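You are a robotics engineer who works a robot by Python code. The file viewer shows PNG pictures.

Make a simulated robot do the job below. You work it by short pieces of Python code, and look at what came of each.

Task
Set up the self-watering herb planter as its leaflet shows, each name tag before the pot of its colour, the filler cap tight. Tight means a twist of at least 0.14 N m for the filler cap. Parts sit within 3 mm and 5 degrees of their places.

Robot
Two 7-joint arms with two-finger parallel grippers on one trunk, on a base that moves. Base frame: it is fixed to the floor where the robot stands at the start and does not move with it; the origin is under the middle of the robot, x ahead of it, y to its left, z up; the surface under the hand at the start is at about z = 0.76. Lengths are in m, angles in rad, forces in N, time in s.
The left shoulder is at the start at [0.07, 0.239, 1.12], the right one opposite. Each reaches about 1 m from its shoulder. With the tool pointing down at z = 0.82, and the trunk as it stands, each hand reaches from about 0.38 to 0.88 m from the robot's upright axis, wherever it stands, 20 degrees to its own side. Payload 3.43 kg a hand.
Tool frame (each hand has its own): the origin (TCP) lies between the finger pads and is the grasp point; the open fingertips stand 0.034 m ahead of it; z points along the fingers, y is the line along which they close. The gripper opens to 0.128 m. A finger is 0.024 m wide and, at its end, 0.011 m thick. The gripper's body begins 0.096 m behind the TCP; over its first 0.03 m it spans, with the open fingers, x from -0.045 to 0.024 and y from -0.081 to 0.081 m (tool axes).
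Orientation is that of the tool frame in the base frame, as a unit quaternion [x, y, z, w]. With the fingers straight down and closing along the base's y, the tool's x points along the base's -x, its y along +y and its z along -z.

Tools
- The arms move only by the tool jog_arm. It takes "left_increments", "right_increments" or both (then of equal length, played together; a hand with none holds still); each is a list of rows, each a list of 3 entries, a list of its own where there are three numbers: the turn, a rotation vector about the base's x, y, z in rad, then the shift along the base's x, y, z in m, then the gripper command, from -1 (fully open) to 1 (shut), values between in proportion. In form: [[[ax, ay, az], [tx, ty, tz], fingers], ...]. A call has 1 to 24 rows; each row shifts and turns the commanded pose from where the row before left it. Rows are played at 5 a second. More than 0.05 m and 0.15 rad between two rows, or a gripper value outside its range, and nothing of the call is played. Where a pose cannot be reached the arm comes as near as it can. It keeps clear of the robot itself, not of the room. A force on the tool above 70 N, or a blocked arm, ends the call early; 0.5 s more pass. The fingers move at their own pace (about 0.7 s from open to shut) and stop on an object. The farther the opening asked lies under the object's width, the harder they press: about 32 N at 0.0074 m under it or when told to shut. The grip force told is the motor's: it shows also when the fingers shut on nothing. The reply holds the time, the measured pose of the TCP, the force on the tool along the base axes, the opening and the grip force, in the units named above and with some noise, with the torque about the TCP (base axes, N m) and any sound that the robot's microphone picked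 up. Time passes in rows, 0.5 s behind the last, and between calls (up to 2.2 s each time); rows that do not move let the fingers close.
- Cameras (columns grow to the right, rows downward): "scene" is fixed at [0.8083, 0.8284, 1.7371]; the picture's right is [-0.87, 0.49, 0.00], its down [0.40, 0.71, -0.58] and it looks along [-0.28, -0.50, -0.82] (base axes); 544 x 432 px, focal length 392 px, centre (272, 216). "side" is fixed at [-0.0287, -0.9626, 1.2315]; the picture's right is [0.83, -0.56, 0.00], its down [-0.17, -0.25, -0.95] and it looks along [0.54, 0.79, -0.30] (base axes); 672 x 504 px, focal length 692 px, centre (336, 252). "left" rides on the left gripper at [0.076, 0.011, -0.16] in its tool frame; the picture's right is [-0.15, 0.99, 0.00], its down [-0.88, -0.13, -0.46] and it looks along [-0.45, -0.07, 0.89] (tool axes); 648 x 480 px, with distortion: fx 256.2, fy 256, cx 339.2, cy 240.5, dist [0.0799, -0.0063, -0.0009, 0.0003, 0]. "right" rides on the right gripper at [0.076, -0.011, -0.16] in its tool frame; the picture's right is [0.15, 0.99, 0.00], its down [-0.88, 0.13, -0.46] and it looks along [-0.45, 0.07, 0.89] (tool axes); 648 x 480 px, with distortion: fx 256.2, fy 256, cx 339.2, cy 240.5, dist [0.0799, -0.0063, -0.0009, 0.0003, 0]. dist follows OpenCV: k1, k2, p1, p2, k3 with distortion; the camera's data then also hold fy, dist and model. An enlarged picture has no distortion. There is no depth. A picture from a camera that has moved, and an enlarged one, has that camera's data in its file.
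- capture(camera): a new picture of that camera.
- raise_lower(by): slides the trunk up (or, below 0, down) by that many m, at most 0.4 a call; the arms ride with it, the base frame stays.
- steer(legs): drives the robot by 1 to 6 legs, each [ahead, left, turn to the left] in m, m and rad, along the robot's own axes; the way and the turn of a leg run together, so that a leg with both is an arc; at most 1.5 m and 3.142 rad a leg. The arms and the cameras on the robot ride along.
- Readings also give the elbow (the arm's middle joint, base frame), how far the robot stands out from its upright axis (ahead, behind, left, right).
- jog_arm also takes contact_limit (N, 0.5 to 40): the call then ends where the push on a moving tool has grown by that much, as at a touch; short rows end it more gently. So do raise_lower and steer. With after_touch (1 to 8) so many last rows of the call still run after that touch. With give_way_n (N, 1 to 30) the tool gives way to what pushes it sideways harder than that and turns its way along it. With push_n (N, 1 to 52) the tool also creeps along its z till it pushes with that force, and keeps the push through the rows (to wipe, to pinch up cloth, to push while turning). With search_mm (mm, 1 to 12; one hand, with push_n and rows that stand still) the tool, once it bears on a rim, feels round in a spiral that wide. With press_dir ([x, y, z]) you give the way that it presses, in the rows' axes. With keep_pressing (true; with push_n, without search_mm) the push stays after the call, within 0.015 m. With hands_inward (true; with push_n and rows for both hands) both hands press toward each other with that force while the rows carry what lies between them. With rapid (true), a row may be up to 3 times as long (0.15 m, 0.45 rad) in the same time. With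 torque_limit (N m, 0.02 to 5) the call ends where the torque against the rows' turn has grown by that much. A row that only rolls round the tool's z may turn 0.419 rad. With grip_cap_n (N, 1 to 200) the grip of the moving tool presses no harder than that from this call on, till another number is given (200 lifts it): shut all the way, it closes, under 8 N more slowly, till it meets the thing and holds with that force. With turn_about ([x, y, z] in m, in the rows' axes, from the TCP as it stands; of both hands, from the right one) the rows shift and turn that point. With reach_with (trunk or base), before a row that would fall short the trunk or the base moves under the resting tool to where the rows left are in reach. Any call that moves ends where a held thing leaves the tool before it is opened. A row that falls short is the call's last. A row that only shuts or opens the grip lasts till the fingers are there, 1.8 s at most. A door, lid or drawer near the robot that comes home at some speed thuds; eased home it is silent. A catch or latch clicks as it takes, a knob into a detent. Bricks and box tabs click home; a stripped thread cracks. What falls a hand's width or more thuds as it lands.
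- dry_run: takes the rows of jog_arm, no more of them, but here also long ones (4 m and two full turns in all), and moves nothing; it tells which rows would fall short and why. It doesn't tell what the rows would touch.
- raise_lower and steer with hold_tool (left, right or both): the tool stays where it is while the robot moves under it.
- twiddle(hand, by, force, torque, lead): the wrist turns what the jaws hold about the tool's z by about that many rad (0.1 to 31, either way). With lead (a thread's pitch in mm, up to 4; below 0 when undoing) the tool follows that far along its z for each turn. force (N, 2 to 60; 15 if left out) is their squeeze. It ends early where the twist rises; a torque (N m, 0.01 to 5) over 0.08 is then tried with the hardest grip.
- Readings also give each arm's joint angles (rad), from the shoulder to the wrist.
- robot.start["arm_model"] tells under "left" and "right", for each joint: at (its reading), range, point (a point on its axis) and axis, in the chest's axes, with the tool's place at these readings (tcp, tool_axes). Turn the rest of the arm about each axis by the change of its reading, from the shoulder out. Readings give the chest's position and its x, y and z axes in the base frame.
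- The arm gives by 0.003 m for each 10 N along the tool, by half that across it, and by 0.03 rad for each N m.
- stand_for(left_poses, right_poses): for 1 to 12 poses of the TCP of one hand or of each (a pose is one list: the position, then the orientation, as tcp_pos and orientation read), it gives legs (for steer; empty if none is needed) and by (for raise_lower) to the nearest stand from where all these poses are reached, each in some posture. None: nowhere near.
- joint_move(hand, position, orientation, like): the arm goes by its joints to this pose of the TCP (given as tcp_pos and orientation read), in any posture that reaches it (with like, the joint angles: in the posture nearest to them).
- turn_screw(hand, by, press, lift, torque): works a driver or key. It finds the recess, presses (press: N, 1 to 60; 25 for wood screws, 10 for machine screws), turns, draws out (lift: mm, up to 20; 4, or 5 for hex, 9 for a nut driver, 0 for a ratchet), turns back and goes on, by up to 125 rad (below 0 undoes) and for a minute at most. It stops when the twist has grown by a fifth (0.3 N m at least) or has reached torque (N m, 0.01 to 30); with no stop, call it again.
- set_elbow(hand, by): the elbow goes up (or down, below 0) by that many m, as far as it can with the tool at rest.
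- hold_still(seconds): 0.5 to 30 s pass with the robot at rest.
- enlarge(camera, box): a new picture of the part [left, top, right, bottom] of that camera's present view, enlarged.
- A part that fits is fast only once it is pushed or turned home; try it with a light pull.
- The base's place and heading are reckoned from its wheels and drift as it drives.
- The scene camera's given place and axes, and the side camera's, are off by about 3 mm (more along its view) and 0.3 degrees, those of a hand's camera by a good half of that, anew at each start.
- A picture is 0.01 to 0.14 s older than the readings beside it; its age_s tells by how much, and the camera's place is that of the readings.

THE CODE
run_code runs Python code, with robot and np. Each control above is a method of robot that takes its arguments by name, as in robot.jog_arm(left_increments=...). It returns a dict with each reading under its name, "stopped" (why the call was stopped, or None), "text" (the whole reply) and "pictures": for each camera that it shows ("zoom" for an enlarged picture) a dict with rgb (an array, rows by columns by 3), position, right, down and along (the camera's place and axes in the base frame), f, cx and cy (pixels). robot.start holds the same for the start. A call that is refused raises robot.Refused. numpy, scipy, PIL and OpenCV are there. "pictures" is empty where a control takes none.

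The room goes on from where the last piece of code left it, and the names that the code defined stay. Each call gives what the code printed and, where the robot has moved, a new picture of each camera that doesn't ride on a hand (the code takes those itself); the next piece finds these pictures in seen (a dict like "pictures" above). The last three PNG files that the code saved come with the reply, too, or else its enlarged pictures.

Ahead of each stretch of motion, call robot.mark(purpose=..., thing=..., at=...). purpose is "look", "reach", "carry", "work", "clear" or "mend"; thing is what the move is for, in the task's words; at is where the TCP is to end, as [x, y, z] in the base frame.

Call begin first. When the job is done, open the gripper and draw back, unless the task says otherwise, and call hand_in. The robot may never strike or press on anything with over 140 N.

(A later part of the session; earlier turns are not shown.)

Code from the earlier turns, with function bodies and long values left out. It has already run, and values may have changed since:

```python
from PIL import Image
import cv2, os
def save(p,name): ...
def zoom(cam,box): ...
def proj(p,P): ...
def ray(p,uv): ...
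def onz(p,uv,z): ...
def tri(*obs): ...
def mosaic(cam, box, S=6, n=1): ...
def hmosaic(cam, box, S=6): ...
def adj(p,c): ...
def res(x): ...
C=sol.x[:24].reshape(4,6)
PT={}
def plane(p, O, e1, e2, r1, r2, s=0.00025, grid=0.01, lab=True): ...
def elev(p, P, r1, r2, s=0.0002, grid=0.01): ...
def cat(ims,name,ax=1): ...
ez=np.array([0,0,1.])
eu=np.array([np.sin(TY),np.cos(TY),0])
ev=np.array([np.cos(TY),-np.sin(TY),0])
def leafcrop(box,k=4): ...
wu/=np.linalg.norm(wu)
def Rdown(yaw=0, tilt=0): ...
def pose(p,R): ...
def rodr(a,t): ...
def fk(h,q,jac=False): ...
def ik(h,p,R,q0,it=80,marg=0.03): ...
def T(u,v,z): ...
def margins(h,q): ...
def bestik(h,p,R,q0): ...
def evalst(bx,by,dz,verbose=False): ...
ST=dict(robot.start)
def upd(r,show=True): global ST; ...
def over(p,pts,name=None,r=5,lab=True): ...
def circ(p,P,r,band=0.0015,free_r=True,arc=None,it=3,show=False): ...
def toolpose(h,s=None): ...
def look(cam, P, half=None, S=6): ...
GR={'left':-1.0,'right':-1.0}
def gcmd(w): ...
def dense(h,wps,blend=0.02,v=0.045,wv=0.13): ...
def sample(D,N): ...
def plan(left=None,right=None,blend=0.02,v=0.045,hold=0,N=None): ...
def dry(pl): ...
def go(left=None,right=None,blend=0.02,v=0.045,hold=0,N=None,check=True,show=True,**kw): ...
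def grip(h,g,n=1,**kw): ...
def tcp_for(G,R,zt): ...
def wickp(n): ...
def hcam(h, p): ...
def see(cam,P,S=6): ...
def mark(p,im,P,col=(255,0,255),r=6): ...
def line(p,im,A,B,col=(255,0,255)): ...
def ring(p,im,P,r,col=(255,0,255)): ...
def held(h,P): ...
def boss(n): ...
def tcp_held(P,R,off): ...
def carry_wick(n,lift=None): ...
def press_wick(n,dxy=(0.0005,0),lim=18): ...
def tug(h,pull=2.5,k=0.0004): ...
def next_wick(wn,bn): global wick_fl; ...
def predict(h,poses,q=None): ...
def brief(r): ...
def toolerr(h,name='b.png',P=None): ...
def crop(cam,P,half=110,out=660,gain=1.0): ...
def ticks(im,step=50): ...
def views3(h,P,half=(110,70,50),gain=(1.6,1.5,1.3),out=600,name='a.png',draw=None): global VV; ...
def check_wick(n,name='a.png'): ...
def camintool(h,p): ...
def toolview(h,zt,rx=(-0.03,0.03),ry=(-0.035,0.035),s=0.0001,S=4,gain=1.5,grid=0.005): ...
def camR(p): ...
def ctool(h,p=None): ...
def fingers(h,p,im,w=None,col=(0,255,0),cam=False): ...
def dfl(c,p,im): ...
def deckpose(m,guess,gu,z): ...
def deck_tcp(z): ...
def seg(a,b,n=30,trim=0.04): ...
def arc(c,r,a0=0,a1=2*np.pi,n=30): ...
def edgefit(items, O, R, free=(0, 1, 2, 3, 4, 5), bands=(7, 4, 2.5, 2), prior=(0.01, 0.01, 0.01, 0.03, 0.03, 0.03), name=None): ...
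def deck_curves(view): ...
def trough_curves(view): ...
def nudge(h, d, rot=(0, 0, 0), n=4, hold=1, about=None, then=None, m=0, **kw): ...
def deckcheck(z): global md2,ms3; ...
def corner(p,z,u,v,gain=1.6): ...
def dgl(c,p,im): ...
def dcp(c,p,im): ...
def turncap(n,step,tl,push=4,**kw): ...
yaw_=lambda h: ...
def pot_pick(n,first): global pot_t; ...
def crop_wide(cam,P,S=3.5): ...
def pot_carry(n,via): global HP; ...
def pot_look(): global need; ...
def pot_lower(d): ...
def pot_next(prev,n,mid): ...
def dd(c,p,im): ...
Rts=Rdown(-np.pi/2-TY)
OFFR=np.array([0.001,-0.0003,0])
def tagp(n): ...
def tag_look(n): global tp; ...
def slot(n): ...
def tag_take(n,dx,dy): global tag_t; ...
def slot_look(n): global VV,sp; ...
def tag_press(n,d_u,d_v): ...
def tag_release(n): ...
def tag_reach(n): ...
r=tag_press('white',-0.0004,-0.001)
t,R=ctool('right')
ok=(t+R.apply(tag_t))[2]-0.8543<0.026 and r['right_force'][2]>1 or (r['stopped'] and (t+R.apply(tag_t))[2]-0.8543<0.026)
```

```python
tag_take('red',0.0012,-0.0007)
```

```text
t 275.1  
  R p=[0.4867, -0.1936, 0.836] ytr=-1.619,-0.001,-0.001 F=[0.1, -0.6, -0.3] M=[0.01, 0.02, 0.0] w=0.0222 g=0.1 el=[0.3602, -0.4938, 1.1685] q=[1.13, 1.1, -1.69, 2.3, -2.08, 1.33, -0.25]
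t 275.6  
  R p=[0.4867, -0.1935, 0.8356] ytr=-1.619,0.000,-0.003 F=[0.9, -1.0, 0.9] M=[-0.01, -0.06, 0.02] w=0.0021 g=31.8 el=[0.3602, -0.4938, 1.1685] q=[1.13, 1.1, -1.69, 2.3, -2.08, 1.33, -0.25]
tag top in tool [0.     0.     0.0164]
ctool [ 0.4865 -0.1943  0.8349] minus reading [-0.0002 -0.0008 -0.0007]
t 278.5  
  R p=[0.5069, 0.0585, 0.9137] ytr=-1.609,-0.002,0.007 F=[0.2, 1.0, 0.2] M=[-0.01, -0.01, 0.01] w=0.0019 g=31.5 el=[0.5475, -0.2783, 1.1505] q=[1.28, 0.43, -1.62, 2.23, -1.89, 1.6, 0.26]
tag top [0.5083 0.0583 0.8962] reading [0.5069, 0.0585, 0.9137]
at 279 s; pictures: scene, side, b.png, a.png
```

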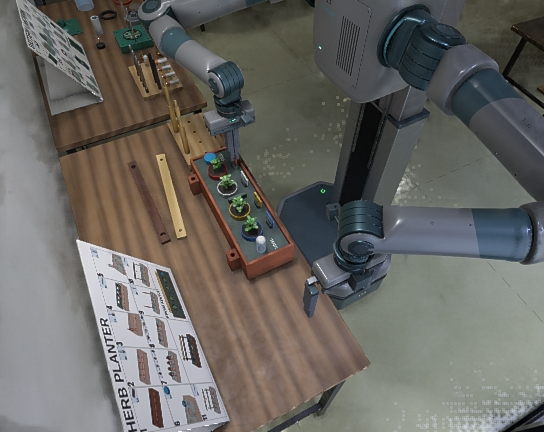

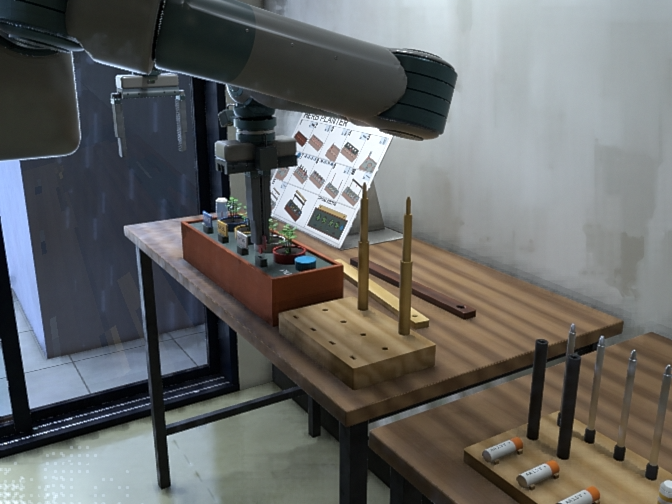

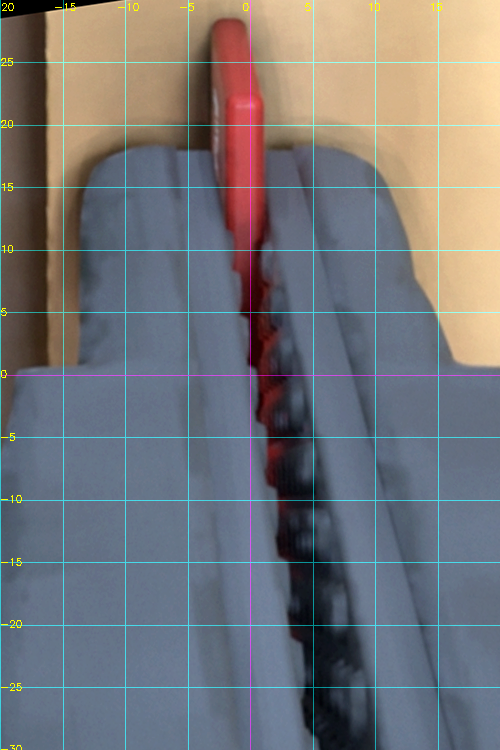

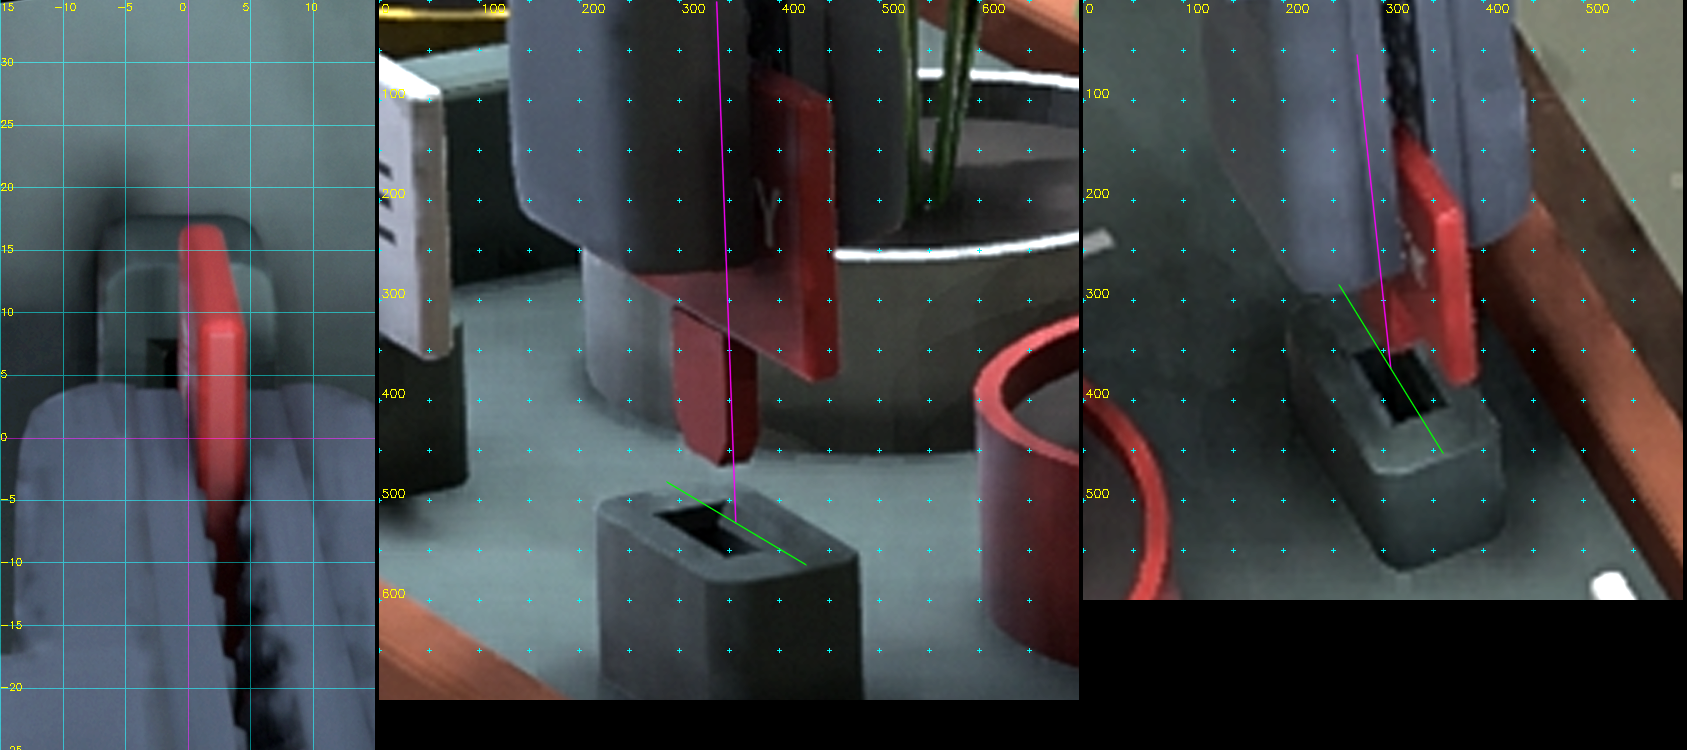

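```python
r=tag_press('red',-0.0013,0.0003); slot_look('red')
rs=adj(mosaic('scene',[150,70,200,165]),C[0]); rd=adj(mosaic('side',[345,175,425,345],S=6),C[1])
ims=[]
for n in ['p2','p1']:
    P=PT[n]+wu*0.0015
    ims+= [elev(rd,P,(-0.015,0.015),(0.02,0.255),s=0.00025,grid=0.005),elev(rs,P,(-0.015,0.015),(0.02,0.255),s=0.00025,grid=0.005)]
cat(ims,'b.png')
```

```text
t 281.1  
  R p=[0.5066, 0.0585, 0.8935] ytr=-1.608,-0.003,0.006 F=[-1.0, 2.7, 12.7] M=[0.02, 0.07, 0.02] w=0.0019 g=32.0 el=[0.5427, -0.2818, 1.1387] q=[1.25, 0.44, -1.64, 2.21, -1.94, 1.58, 0.24]
tag top above slot 0.024059748345239607
tag top [0.5072 0.0571 0.8784] reading [0.5066, 0.0585, 0.8935]
at 281 s; pictures: scene, side, a.png, b.png
```

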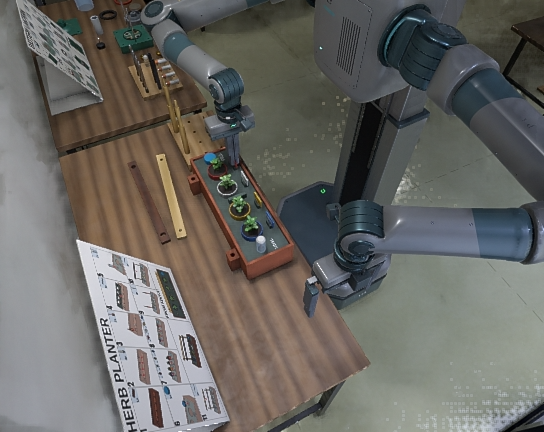

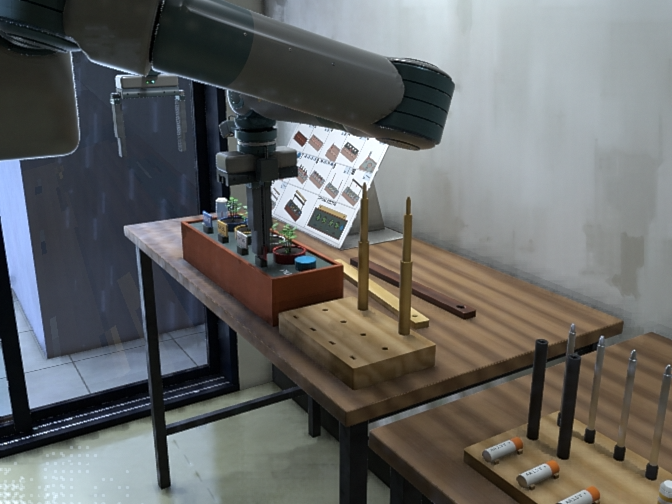

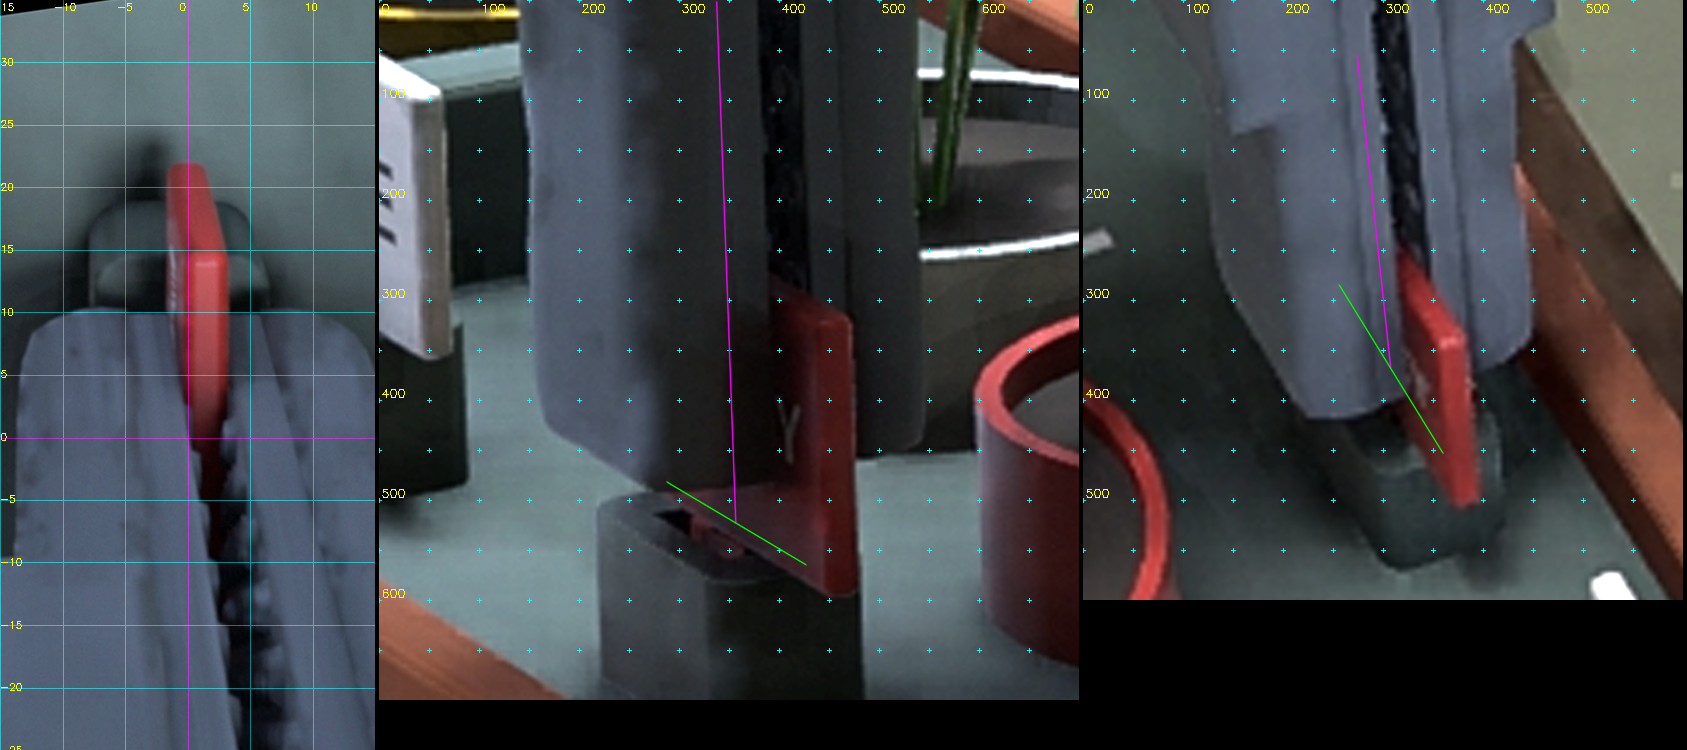

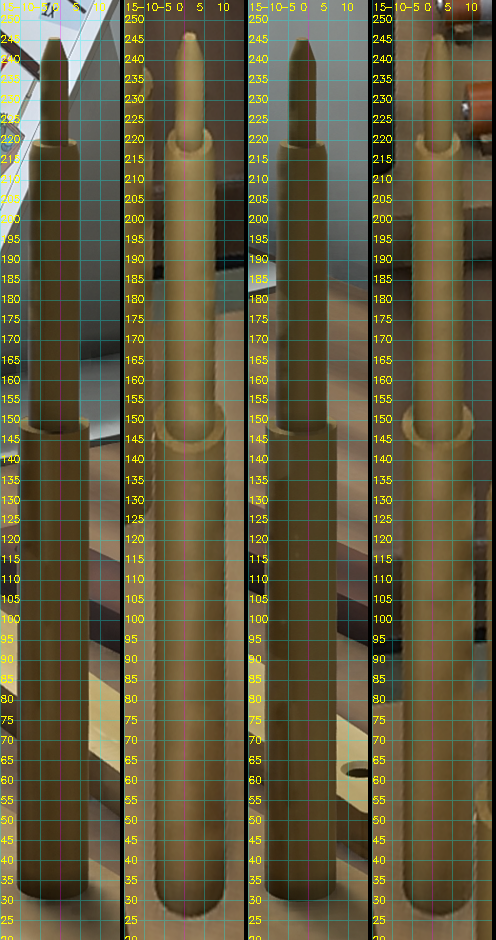

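```python
tag_release('red')
POST={n:np.array([*(PT[n]+wu*0.0015+[-0.0014,0,0])[:2],0]) for n in ['p1','p2']}
a=POST['p2']+OFFR+ez*0.952; t,R=toolpose('right')
robot.mark(purpose='reach',thing='post',at=a.tolist())
r=go(right=[([t[0],t[1],0.945],Rts,None,0.025),([0.57,0.0,0.968],Rts,gcmd(0.045)),(a+[0.001,0.05,0.003],Rts),(a,Rts,None,0.02)],blend=0.015,hold=2)
def post_look(name='a.png'):
    p=see('right',toolpose('right')[0]+[0,0,-0.01],S=2.2); t,R=ctool('right',p); print('ctool',t,'reading',ST['right_tcp_pos'])
    ims=[np.clip(plane(p,[t[0],t[1],z],ev,eu,(-0.02,0.02),(-0.02,0.02),s=0.0001,grid=0.005)*1.7,0,255).astype(np.uint8) for z in [0.979,0.909]]
    p2=crop('side',t+[0,0,0.01],200,600,1.5); ims.append(fingers('right',p2,ticks(p2['rgb']))); cat(ims,name); save(p,'b.png')
post_look()
```

```text
t 282.2  
  R p=[0.5067, 0.0556, 0.8927] ytr=-1.610,-0.000,0.006 F=[0.1, 0.1, 0.8] M=[-0.01, 0.01, 0.0] w=0.0158 g=0.0 el=[0.5411, -0.2793, 1.1372] q=[1.25, 0.44, -1.64, 2.21, -1.93, 1.58, 0.24]
t 284.7  
  R p=[0.5986, -0.1138, 0.9532] ytr=-1.600,-0.001,-0.001 F=[0.1, -0.5, 0.1] M=[0.0, 0.02, -0.01] w=0.0455 g=0.1 el=[0.4644, -0.4264, 1.2054] q=[1.36, 0.84, -1.53, 2.11, -1.75, 1.54, -0.27]
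ctool [ 0.6003 -0.114   0.9537] reading [0.5986, -0.1138, 0.9532]
at 285 s; pictures: scene, side, a.png, b.png
```

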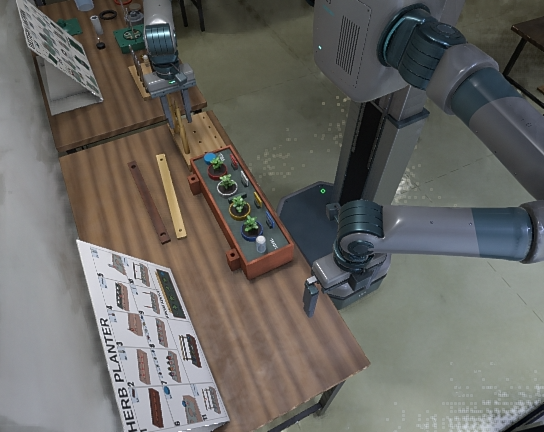

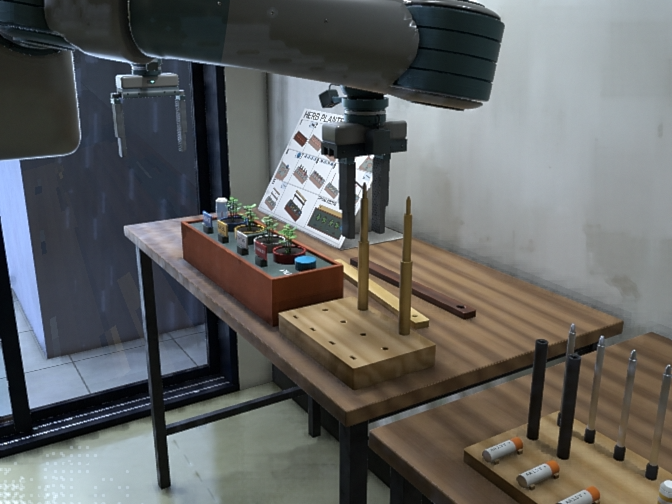

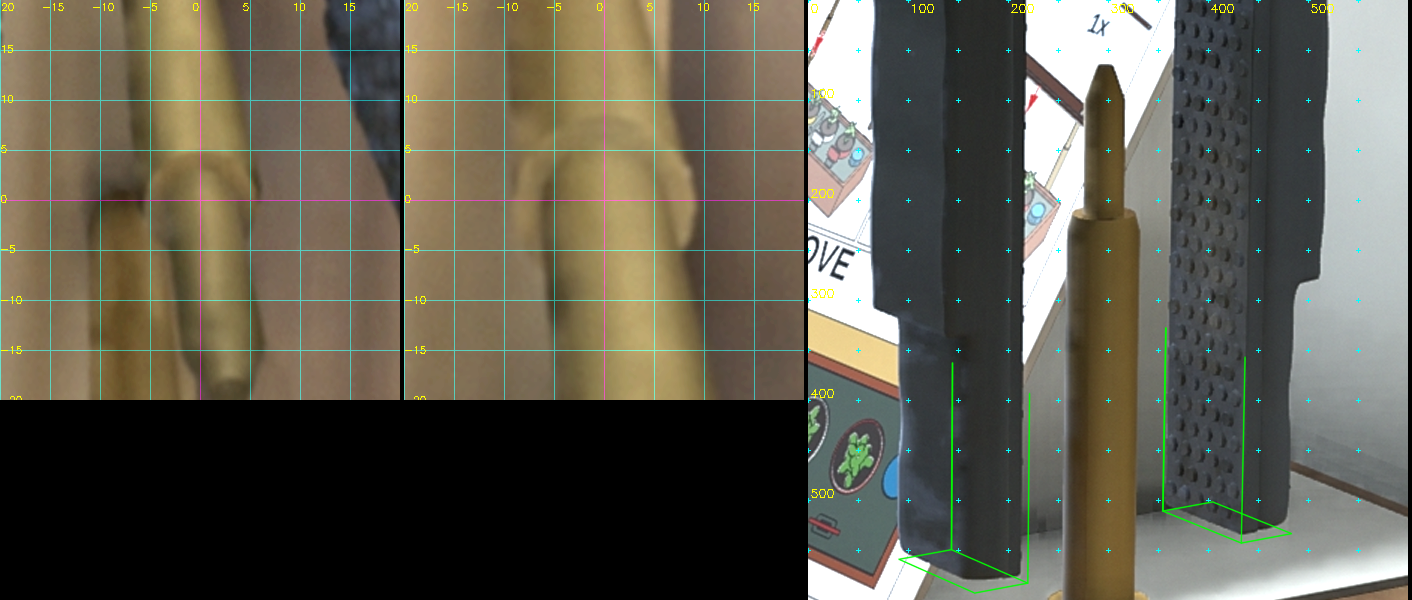

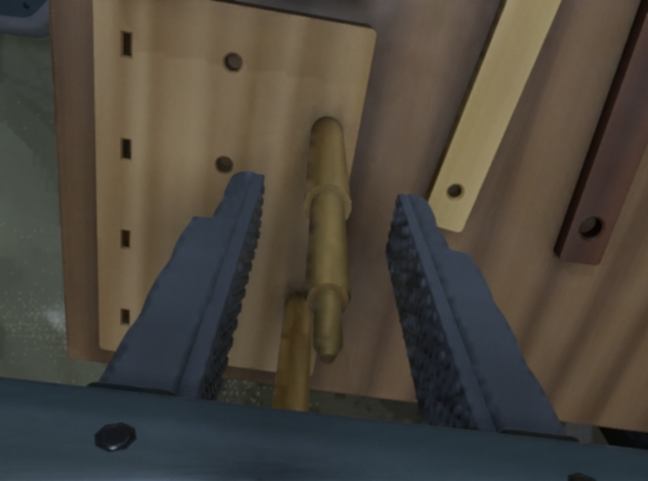

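```python
SOCK={'L':T(0.15,0.0731,0.8215),'R':T(-0.15,0.0731,0.8215)}
def post_take(s,du_,via):
    global post_s
    r=grip('right',1.0); assert 0.009<r['right_gripper_width']<0.013
    t,R=ctool('right'); post_s=np.array([du_,0,t[2]-0.7942]); print('lower shoulder in tool',post_s)
    q=tcp_held(SOCK[s]+OFFR,Rts,post_s); t,R=toolpose('right')
    robot.mark(purpose='carry',thing='post',at=q.tolist())
    r=go(right=[(t+[0,0,0.035],Rts,None,0.018),(t+[0,0,0.088],Rts)]+[([*v_,t[2]+0.092],Rts) for v_ in via]+[([q[0],q[1],t[2]+0.09],Rts),(q+[0,0,0.04],Rts,None,0.015)],blend=0.01,hold=2)
    sock_look(s)
def sock_look(s):
    S=SOCK[s]
    def d(c,p,im):
        t,R=ctool('right',p) if c=='right' else toolpose('right'); o=0 if c=='right' else -OFFR
        B=t+R.apply(post_s)+o; ring(p,im,B,0.009); ring(p,im,S+OFFR+o,0.0075,(0,255,0)); line(p,im,S+OFFR+o,S+OFFR+o+ez*0.05,(0,255,0))
    views3('right',S+ez*0.018,half=(110,130,90),gain=(1.6,1.4,1.3),draw=d)
post_take('L',-0.0006,[(0.655,0.0)])
```

```text
t 285.5  
  R p=[0.5986, -0.1142, 0.9531] ytr=-1.600,0.001,-0.001 F=[0.6, 0.2, 0.5] M=[0.02, -0.06, 0.02] w=0.0117 g=32.1 el=[0.4644, -0.4264, 1.2054] q=[1.36, 0.84, -1.53, 2.11, -1.75, 1.54, -0.27]
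lower shoulder in tool [-0.0006  0.      0.1582]
t 289.7  
  R p=[0.6458, 0.3252, 1.0194] ytr=-1.610,0.004,-0.001 F=[-0.4, 0.3, -1.2] M=[-0.03, -0.01, 0.0] w=0.0117 g=32.5 el=[0.5737, -0.009, 1.2496] q=[1.52, -0.2, -1.53, 1.26, -1.64, 1.6, -0.07]
at 290 s; pictures: scene, side, a.png
```

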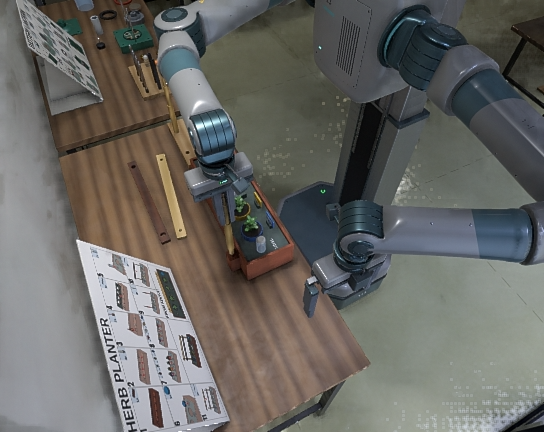

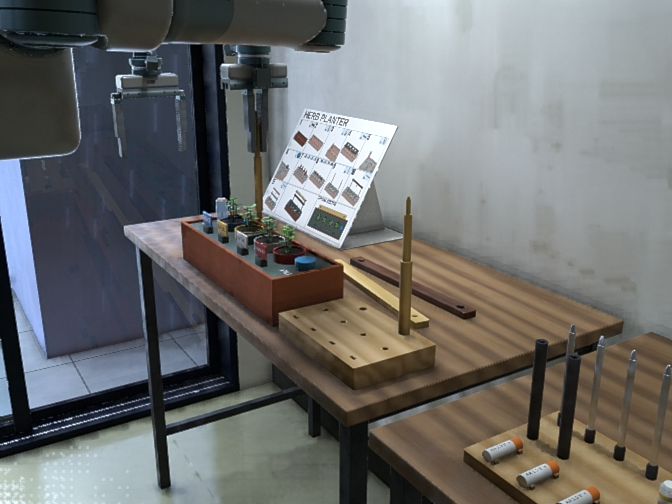

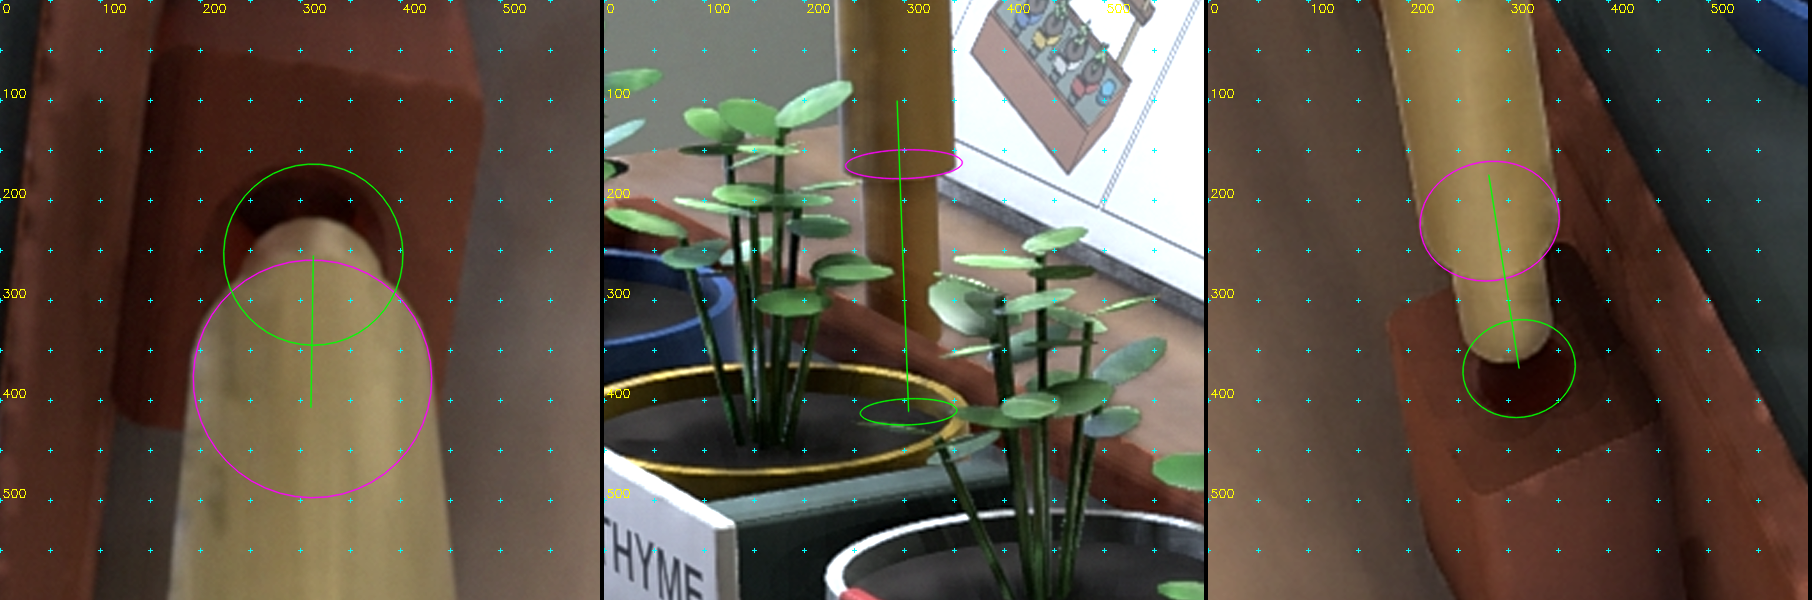

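```python
def post_press(s,dx,dy,lim=22):
    t,R=ctool('right'); gap=(t+R.apply(post_s))[2]-SOCK[s][2]
    robot.mark(purpose='work',thing='post',at=(toolpose('right')[0]+[dx,dy,-gap]).tolist())
    r=nudge('right',[dx,dy,-0.006],n=2,then=[0,0,-(gap-0.006+0.007)],m=10,hold=2,contact_limit=lim)
    t,R=ctool('right'); print('shoulder above socket',(t+R.apply(post_s))[2]-SOCK[s][2]); return r
r=post_press('L',-0.0012,0.0001); sock_look('L')
```

```text
t 292.7 ['heard: snap'] 
  R p=[0.6454, 0.3248, 0.98] ytr=-1.610,0.001,-0.001 F=[-3.5, -1.6, 10.2] M=[-0.13, 0.14, 0.02] w=0.0117 g=31.6 el=[0.5711, -0.0075, 1.225] q=[1.47, -0.21, -1.57, 1.25, -1.68, 1.56, -0.08]
shoulder above socket 0.0006314571193776208
at 293 s; pictures: scene, side, a.png
```

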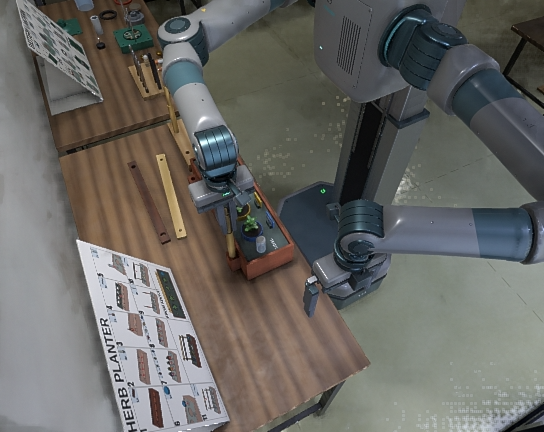

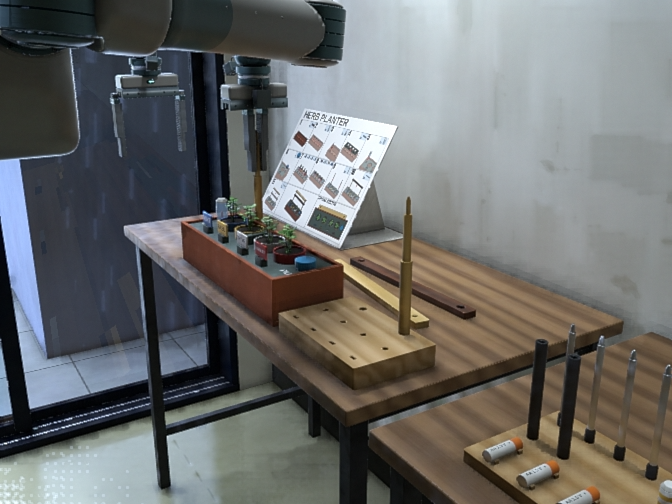

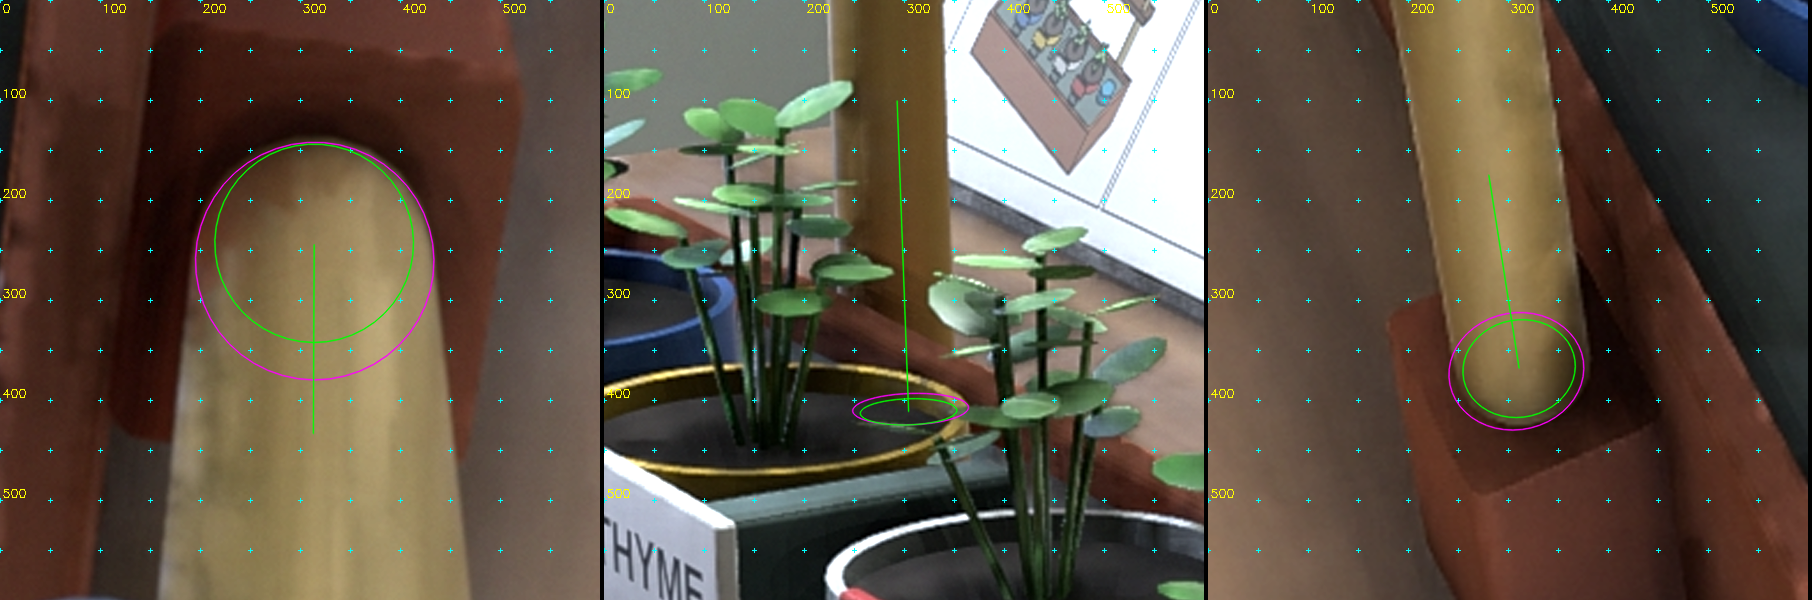

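```python
def tug2(h,pull=2.5,k=0.00042):
    F=np.array(ST[h+'_force']); dz=(F[2]+pull)*k; z0=ST[h+'_tcp_pos'][2]; g=GR[h]; lx,ly=(F[:2]*0.00012).tolist()
    r=upd(robot.jog_arm(**{h+'_increments':[[[0,0,0],[lx,ly,dz*0.7],g],[[0,0,0],[0,0,dz*0.3],g],[[0,0,0],[0,0,0],g],[[0,0,0],[0,0,0],g]]}))
    print('tug: rose',round(ST[h+'_tcp_pos'][2]-z0,4),'Fz',ST[h+'_force'][2]); return r
r=tug2('right',4.0)
if r['right_force'][2]>-2.5: r=tug2('right',4.0)
assert r['right_force'][2]<-2.3
t,R=toolpose('right')
robot.mark(purpose='clear',thing='post',at=(t-eu*0.06).tolist())
r=grip('right',gcmd(0.045))
a=POST['p1']+OFFR+ez*0.952; t,R=toolpose('right')
robot.mark(purpose='reach',thing='post',at=a.tolist())
r=go(right=[(t-eu*0.05,Rts,None,0.03),(a+[0.003,0.08,0.004],Rts),(a,Rts,None,0.025)],blend=0.015,hold=2)
post_look()
```

```text
t 293.6  
  R p=[0.6454, 0.3248, 0.98] ytr=-1.610,0.001,-0.001 F=[-1.8, -1.4, -1.9] M=[-0.01, 0.11, 0.03] w=0.0117 g=32.0 el=[0.5695, -0.0095, 1.2237] q=[1.47, -0.2, -1.57, 1.26, -1.68, 1.56, -0.07]
tug: rose 0.0 Fz -1.9
t 294.5  
  R p=[0.6454, 0.3247, 0.98] ytr=-1.610,0.001,-0.001 F=[-2.7, -0.9, -5.6] M=[-0.03, 0.14, 0.03] w=0.0117 g=31.7 el=[0.5721, -0.0077, 1.2233] q=[1.47, -0.2, -1.57, 1.26, -1.68, 1.56, -0.07]
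tug: rose 0.0 Fz -5.6
t 296.1  
  R p=[0.6456, 0.325, 0.9798] ytr=-1.610,0.001,0.001 F=[1.2, 0.8, 0.3] M=[0.0, 0.0, -0.01] w=0.0446 g=0.0 el=[0.5727, -0.0085, 1.2245] q=[1.47, -0.2, -1.57, 1.26, -1.68, 1.56, -0.07]
t 300.3  
  R p=[0.5931, -0.2281, 0.9541] ytr=-1.610,-0.004,-0.004 F=[0.0, -0.3, -0.5] M=[0.01, -0.02, -0.03] w=0.0446 g=0.1 el=[0.3838, -0.4969, 1.2338] q=[1.42, 1.1, -1.6, 2.09, -1.71, 1.46, -0.53]
ctool [ 0.5927 -0.2294  0.9541] reading [0.5931, -0.2281, 0.9541]
at 300 s; pictures: scene, side, a.png, b.png
```

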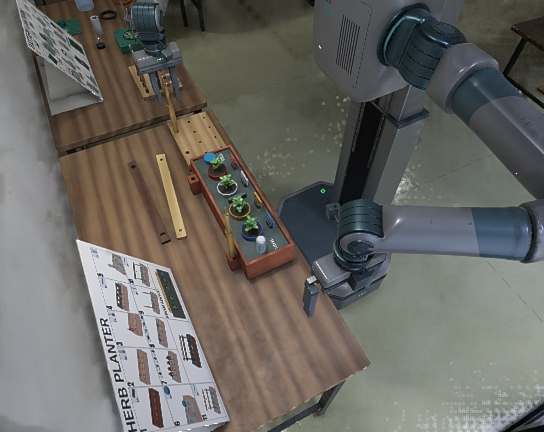

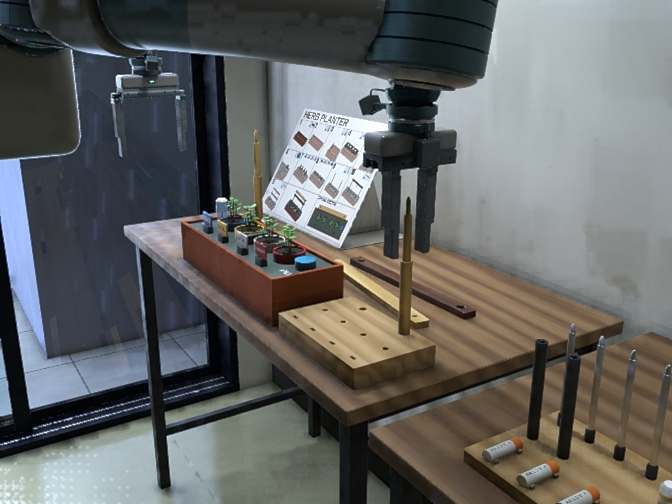

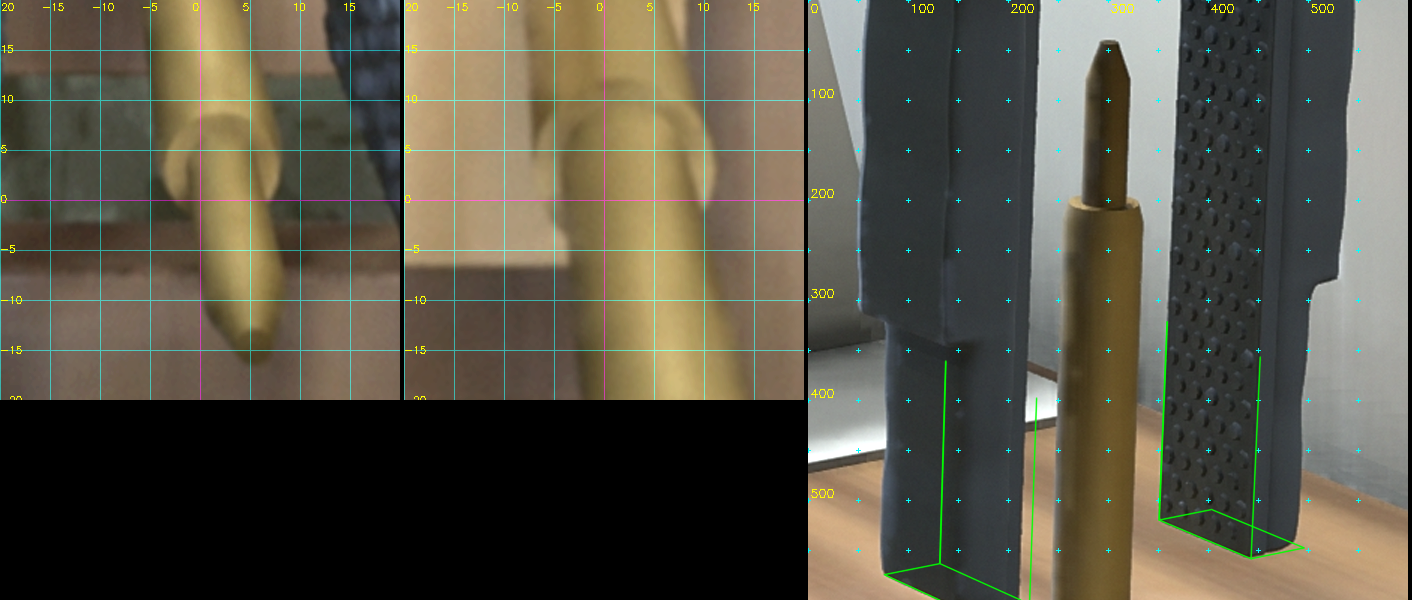

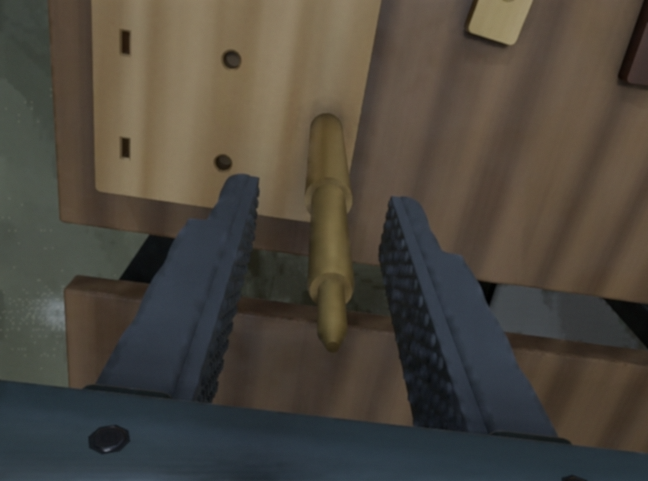

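```python
d=ev*0.0022+eu*0.0026
GR['right']=gcmd(0.026); r=nudge('right',d,n=1,hold=1)
p=see('right',toolpose('right')[0]+[0,0,-0.01],S=2.2); t,R=ctool('right',p)
Pp,rr,inl=circ(p,[t[0],t[1],0.979],0.0059,band=0.002,arc=(-0.3,np.pi+0.3),free_r=False); o=R.inv().apply(Pp-t); print(o,inl)
assert abs(o[1])<0.0015
post_take('R',float(np.clip(o[0],-0.002,0.002)),[(0.637,-0.06)])
```

```text
t 300.9  
  R p=[0.5959, -0.2246, 0.9533] ytr=-1.608,-0.004,-0.007 F=[-1.0, -0.5, 0.1] M=[-0.02, -0.01, -0.02] w=0.0255 g=0.0 el=[0.3872, -0.4919, 1.2337] q=[1.42, 1.08, -1.6, 2.08, -1.71, 1.46, -0.52]
[-0.001  -0.0007 -0.0256] 0.7125
t 301.5  
  R p=[0.5966, -0.2258, 0.9532] ytr=-1.608,-0.003,-0.009 F=[-0.5, 0.3, -0.5] M=[0.02, 0.01, 0.0] w=0.0116 g=32.9 el=[0.3872, -0.4919, 1.2337] q=[1.42, 1.08, -1.6, 2.08, -1.71, 1.46, -0.53]
lower shoulder in tool [-0.001   0.      0.1594]
t 305.2  
  R p=[0.6336, 0.0269, 1.0218] ytr=-1.602,-0.000,0.003 F=[0.9, 0.8, 0.4] M=[0.02, 0.0, 0.04] w=0.0116 g=32.3 el=[0.5514, -0.3046, 1.2601] q=[1.54, 0.5, -1.56, 1.94, -1.6, 1.57, -0.1]
at 305 s; pictures: scene, side, a.png
```

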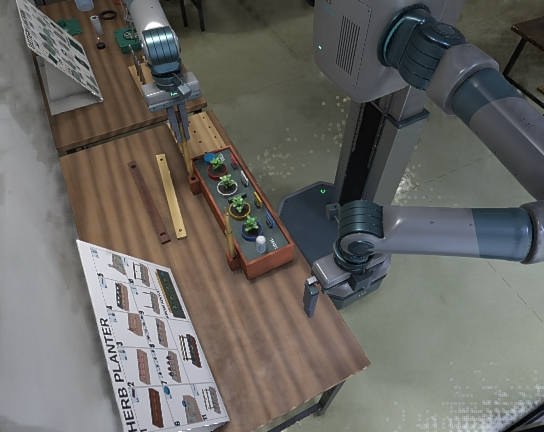

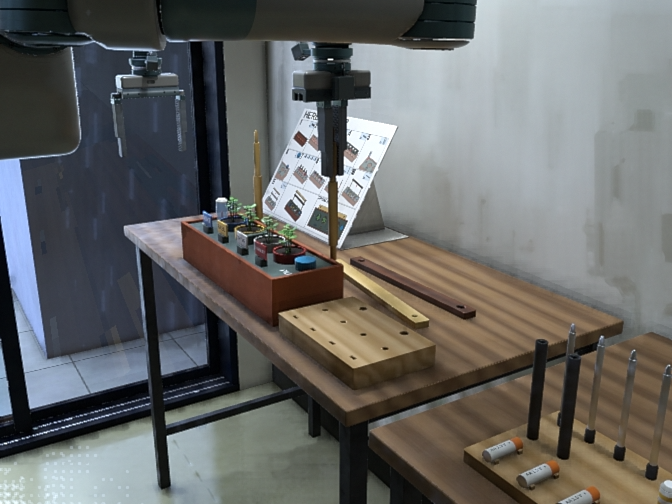

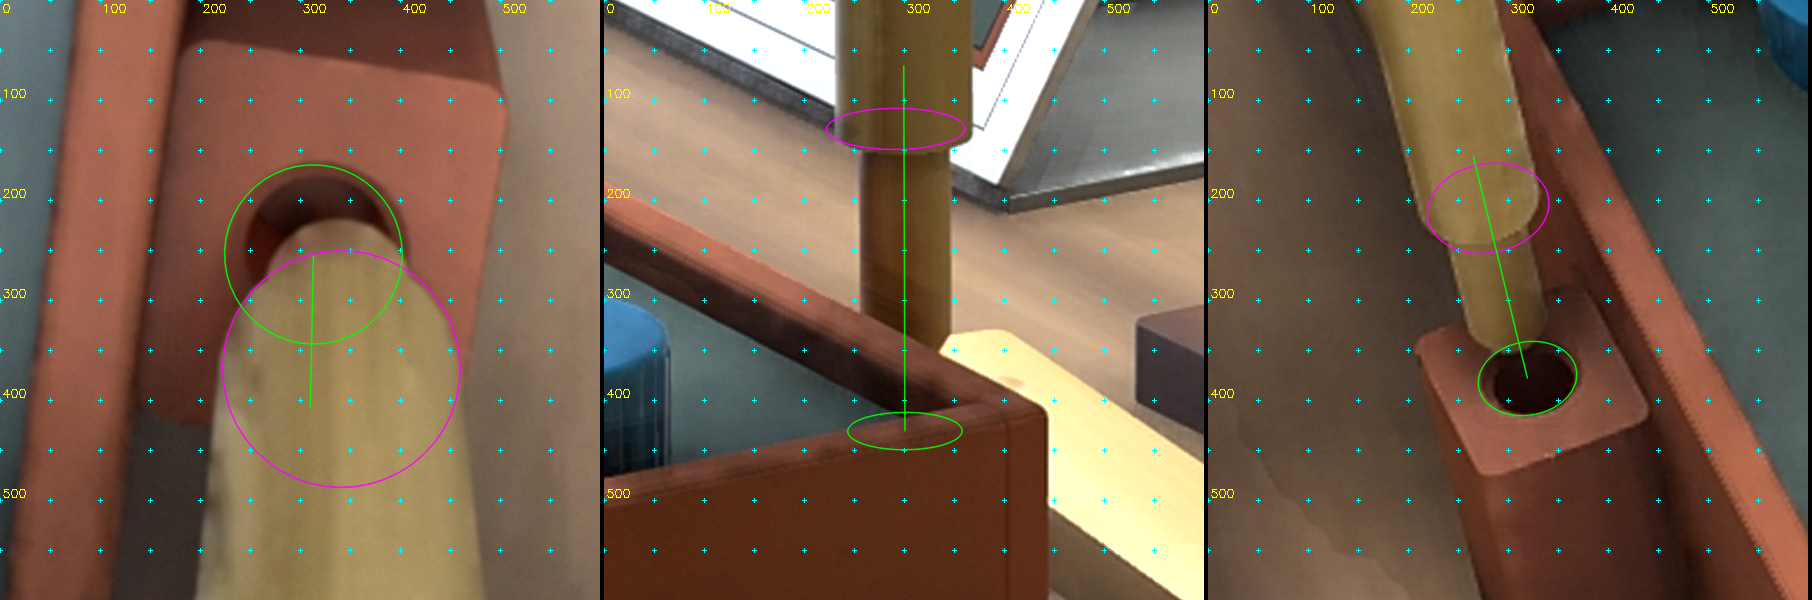

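```python
r=post_press('R',-0.0013,-0.0003)
if 'snap' in r['text']:
    r=tug2('right',4.5)
sock_look('R')
```

```text
t 308.2 ['heard: snap'] 
  R p=[0.6321, 0.025, 0.9802] ytr=-1.602,-0.001,0.001 F=[0.6, 0.4, 15.0] M=[0.06, 0.13, 0.02] w=0.0116 g=32.1 el=[0.5501, -0.3069, 1.234] q=[1.48, 0.5, -1.6, 1.93, -1.68, 1.53, -0.11]
shoulder above socket -0.0004860797507360015
t 309.1  
  R p=[0.632, 0.025, 0.9802] ytr=-1.602,-0.001,0.001 F=[2.2, 0.3, -5.9] M=[0.18, 0.0, -0.01] w=0.0116 g=31.9 el=[0.5501, -0.3069, 1.234] q=[1.48, 0.5, -1.59, 1.94, -1.68, 1.53, -0.1]
tug: rose 0.0 Fz -5.9
at 309 s; pictures: scene, side, a.png
```

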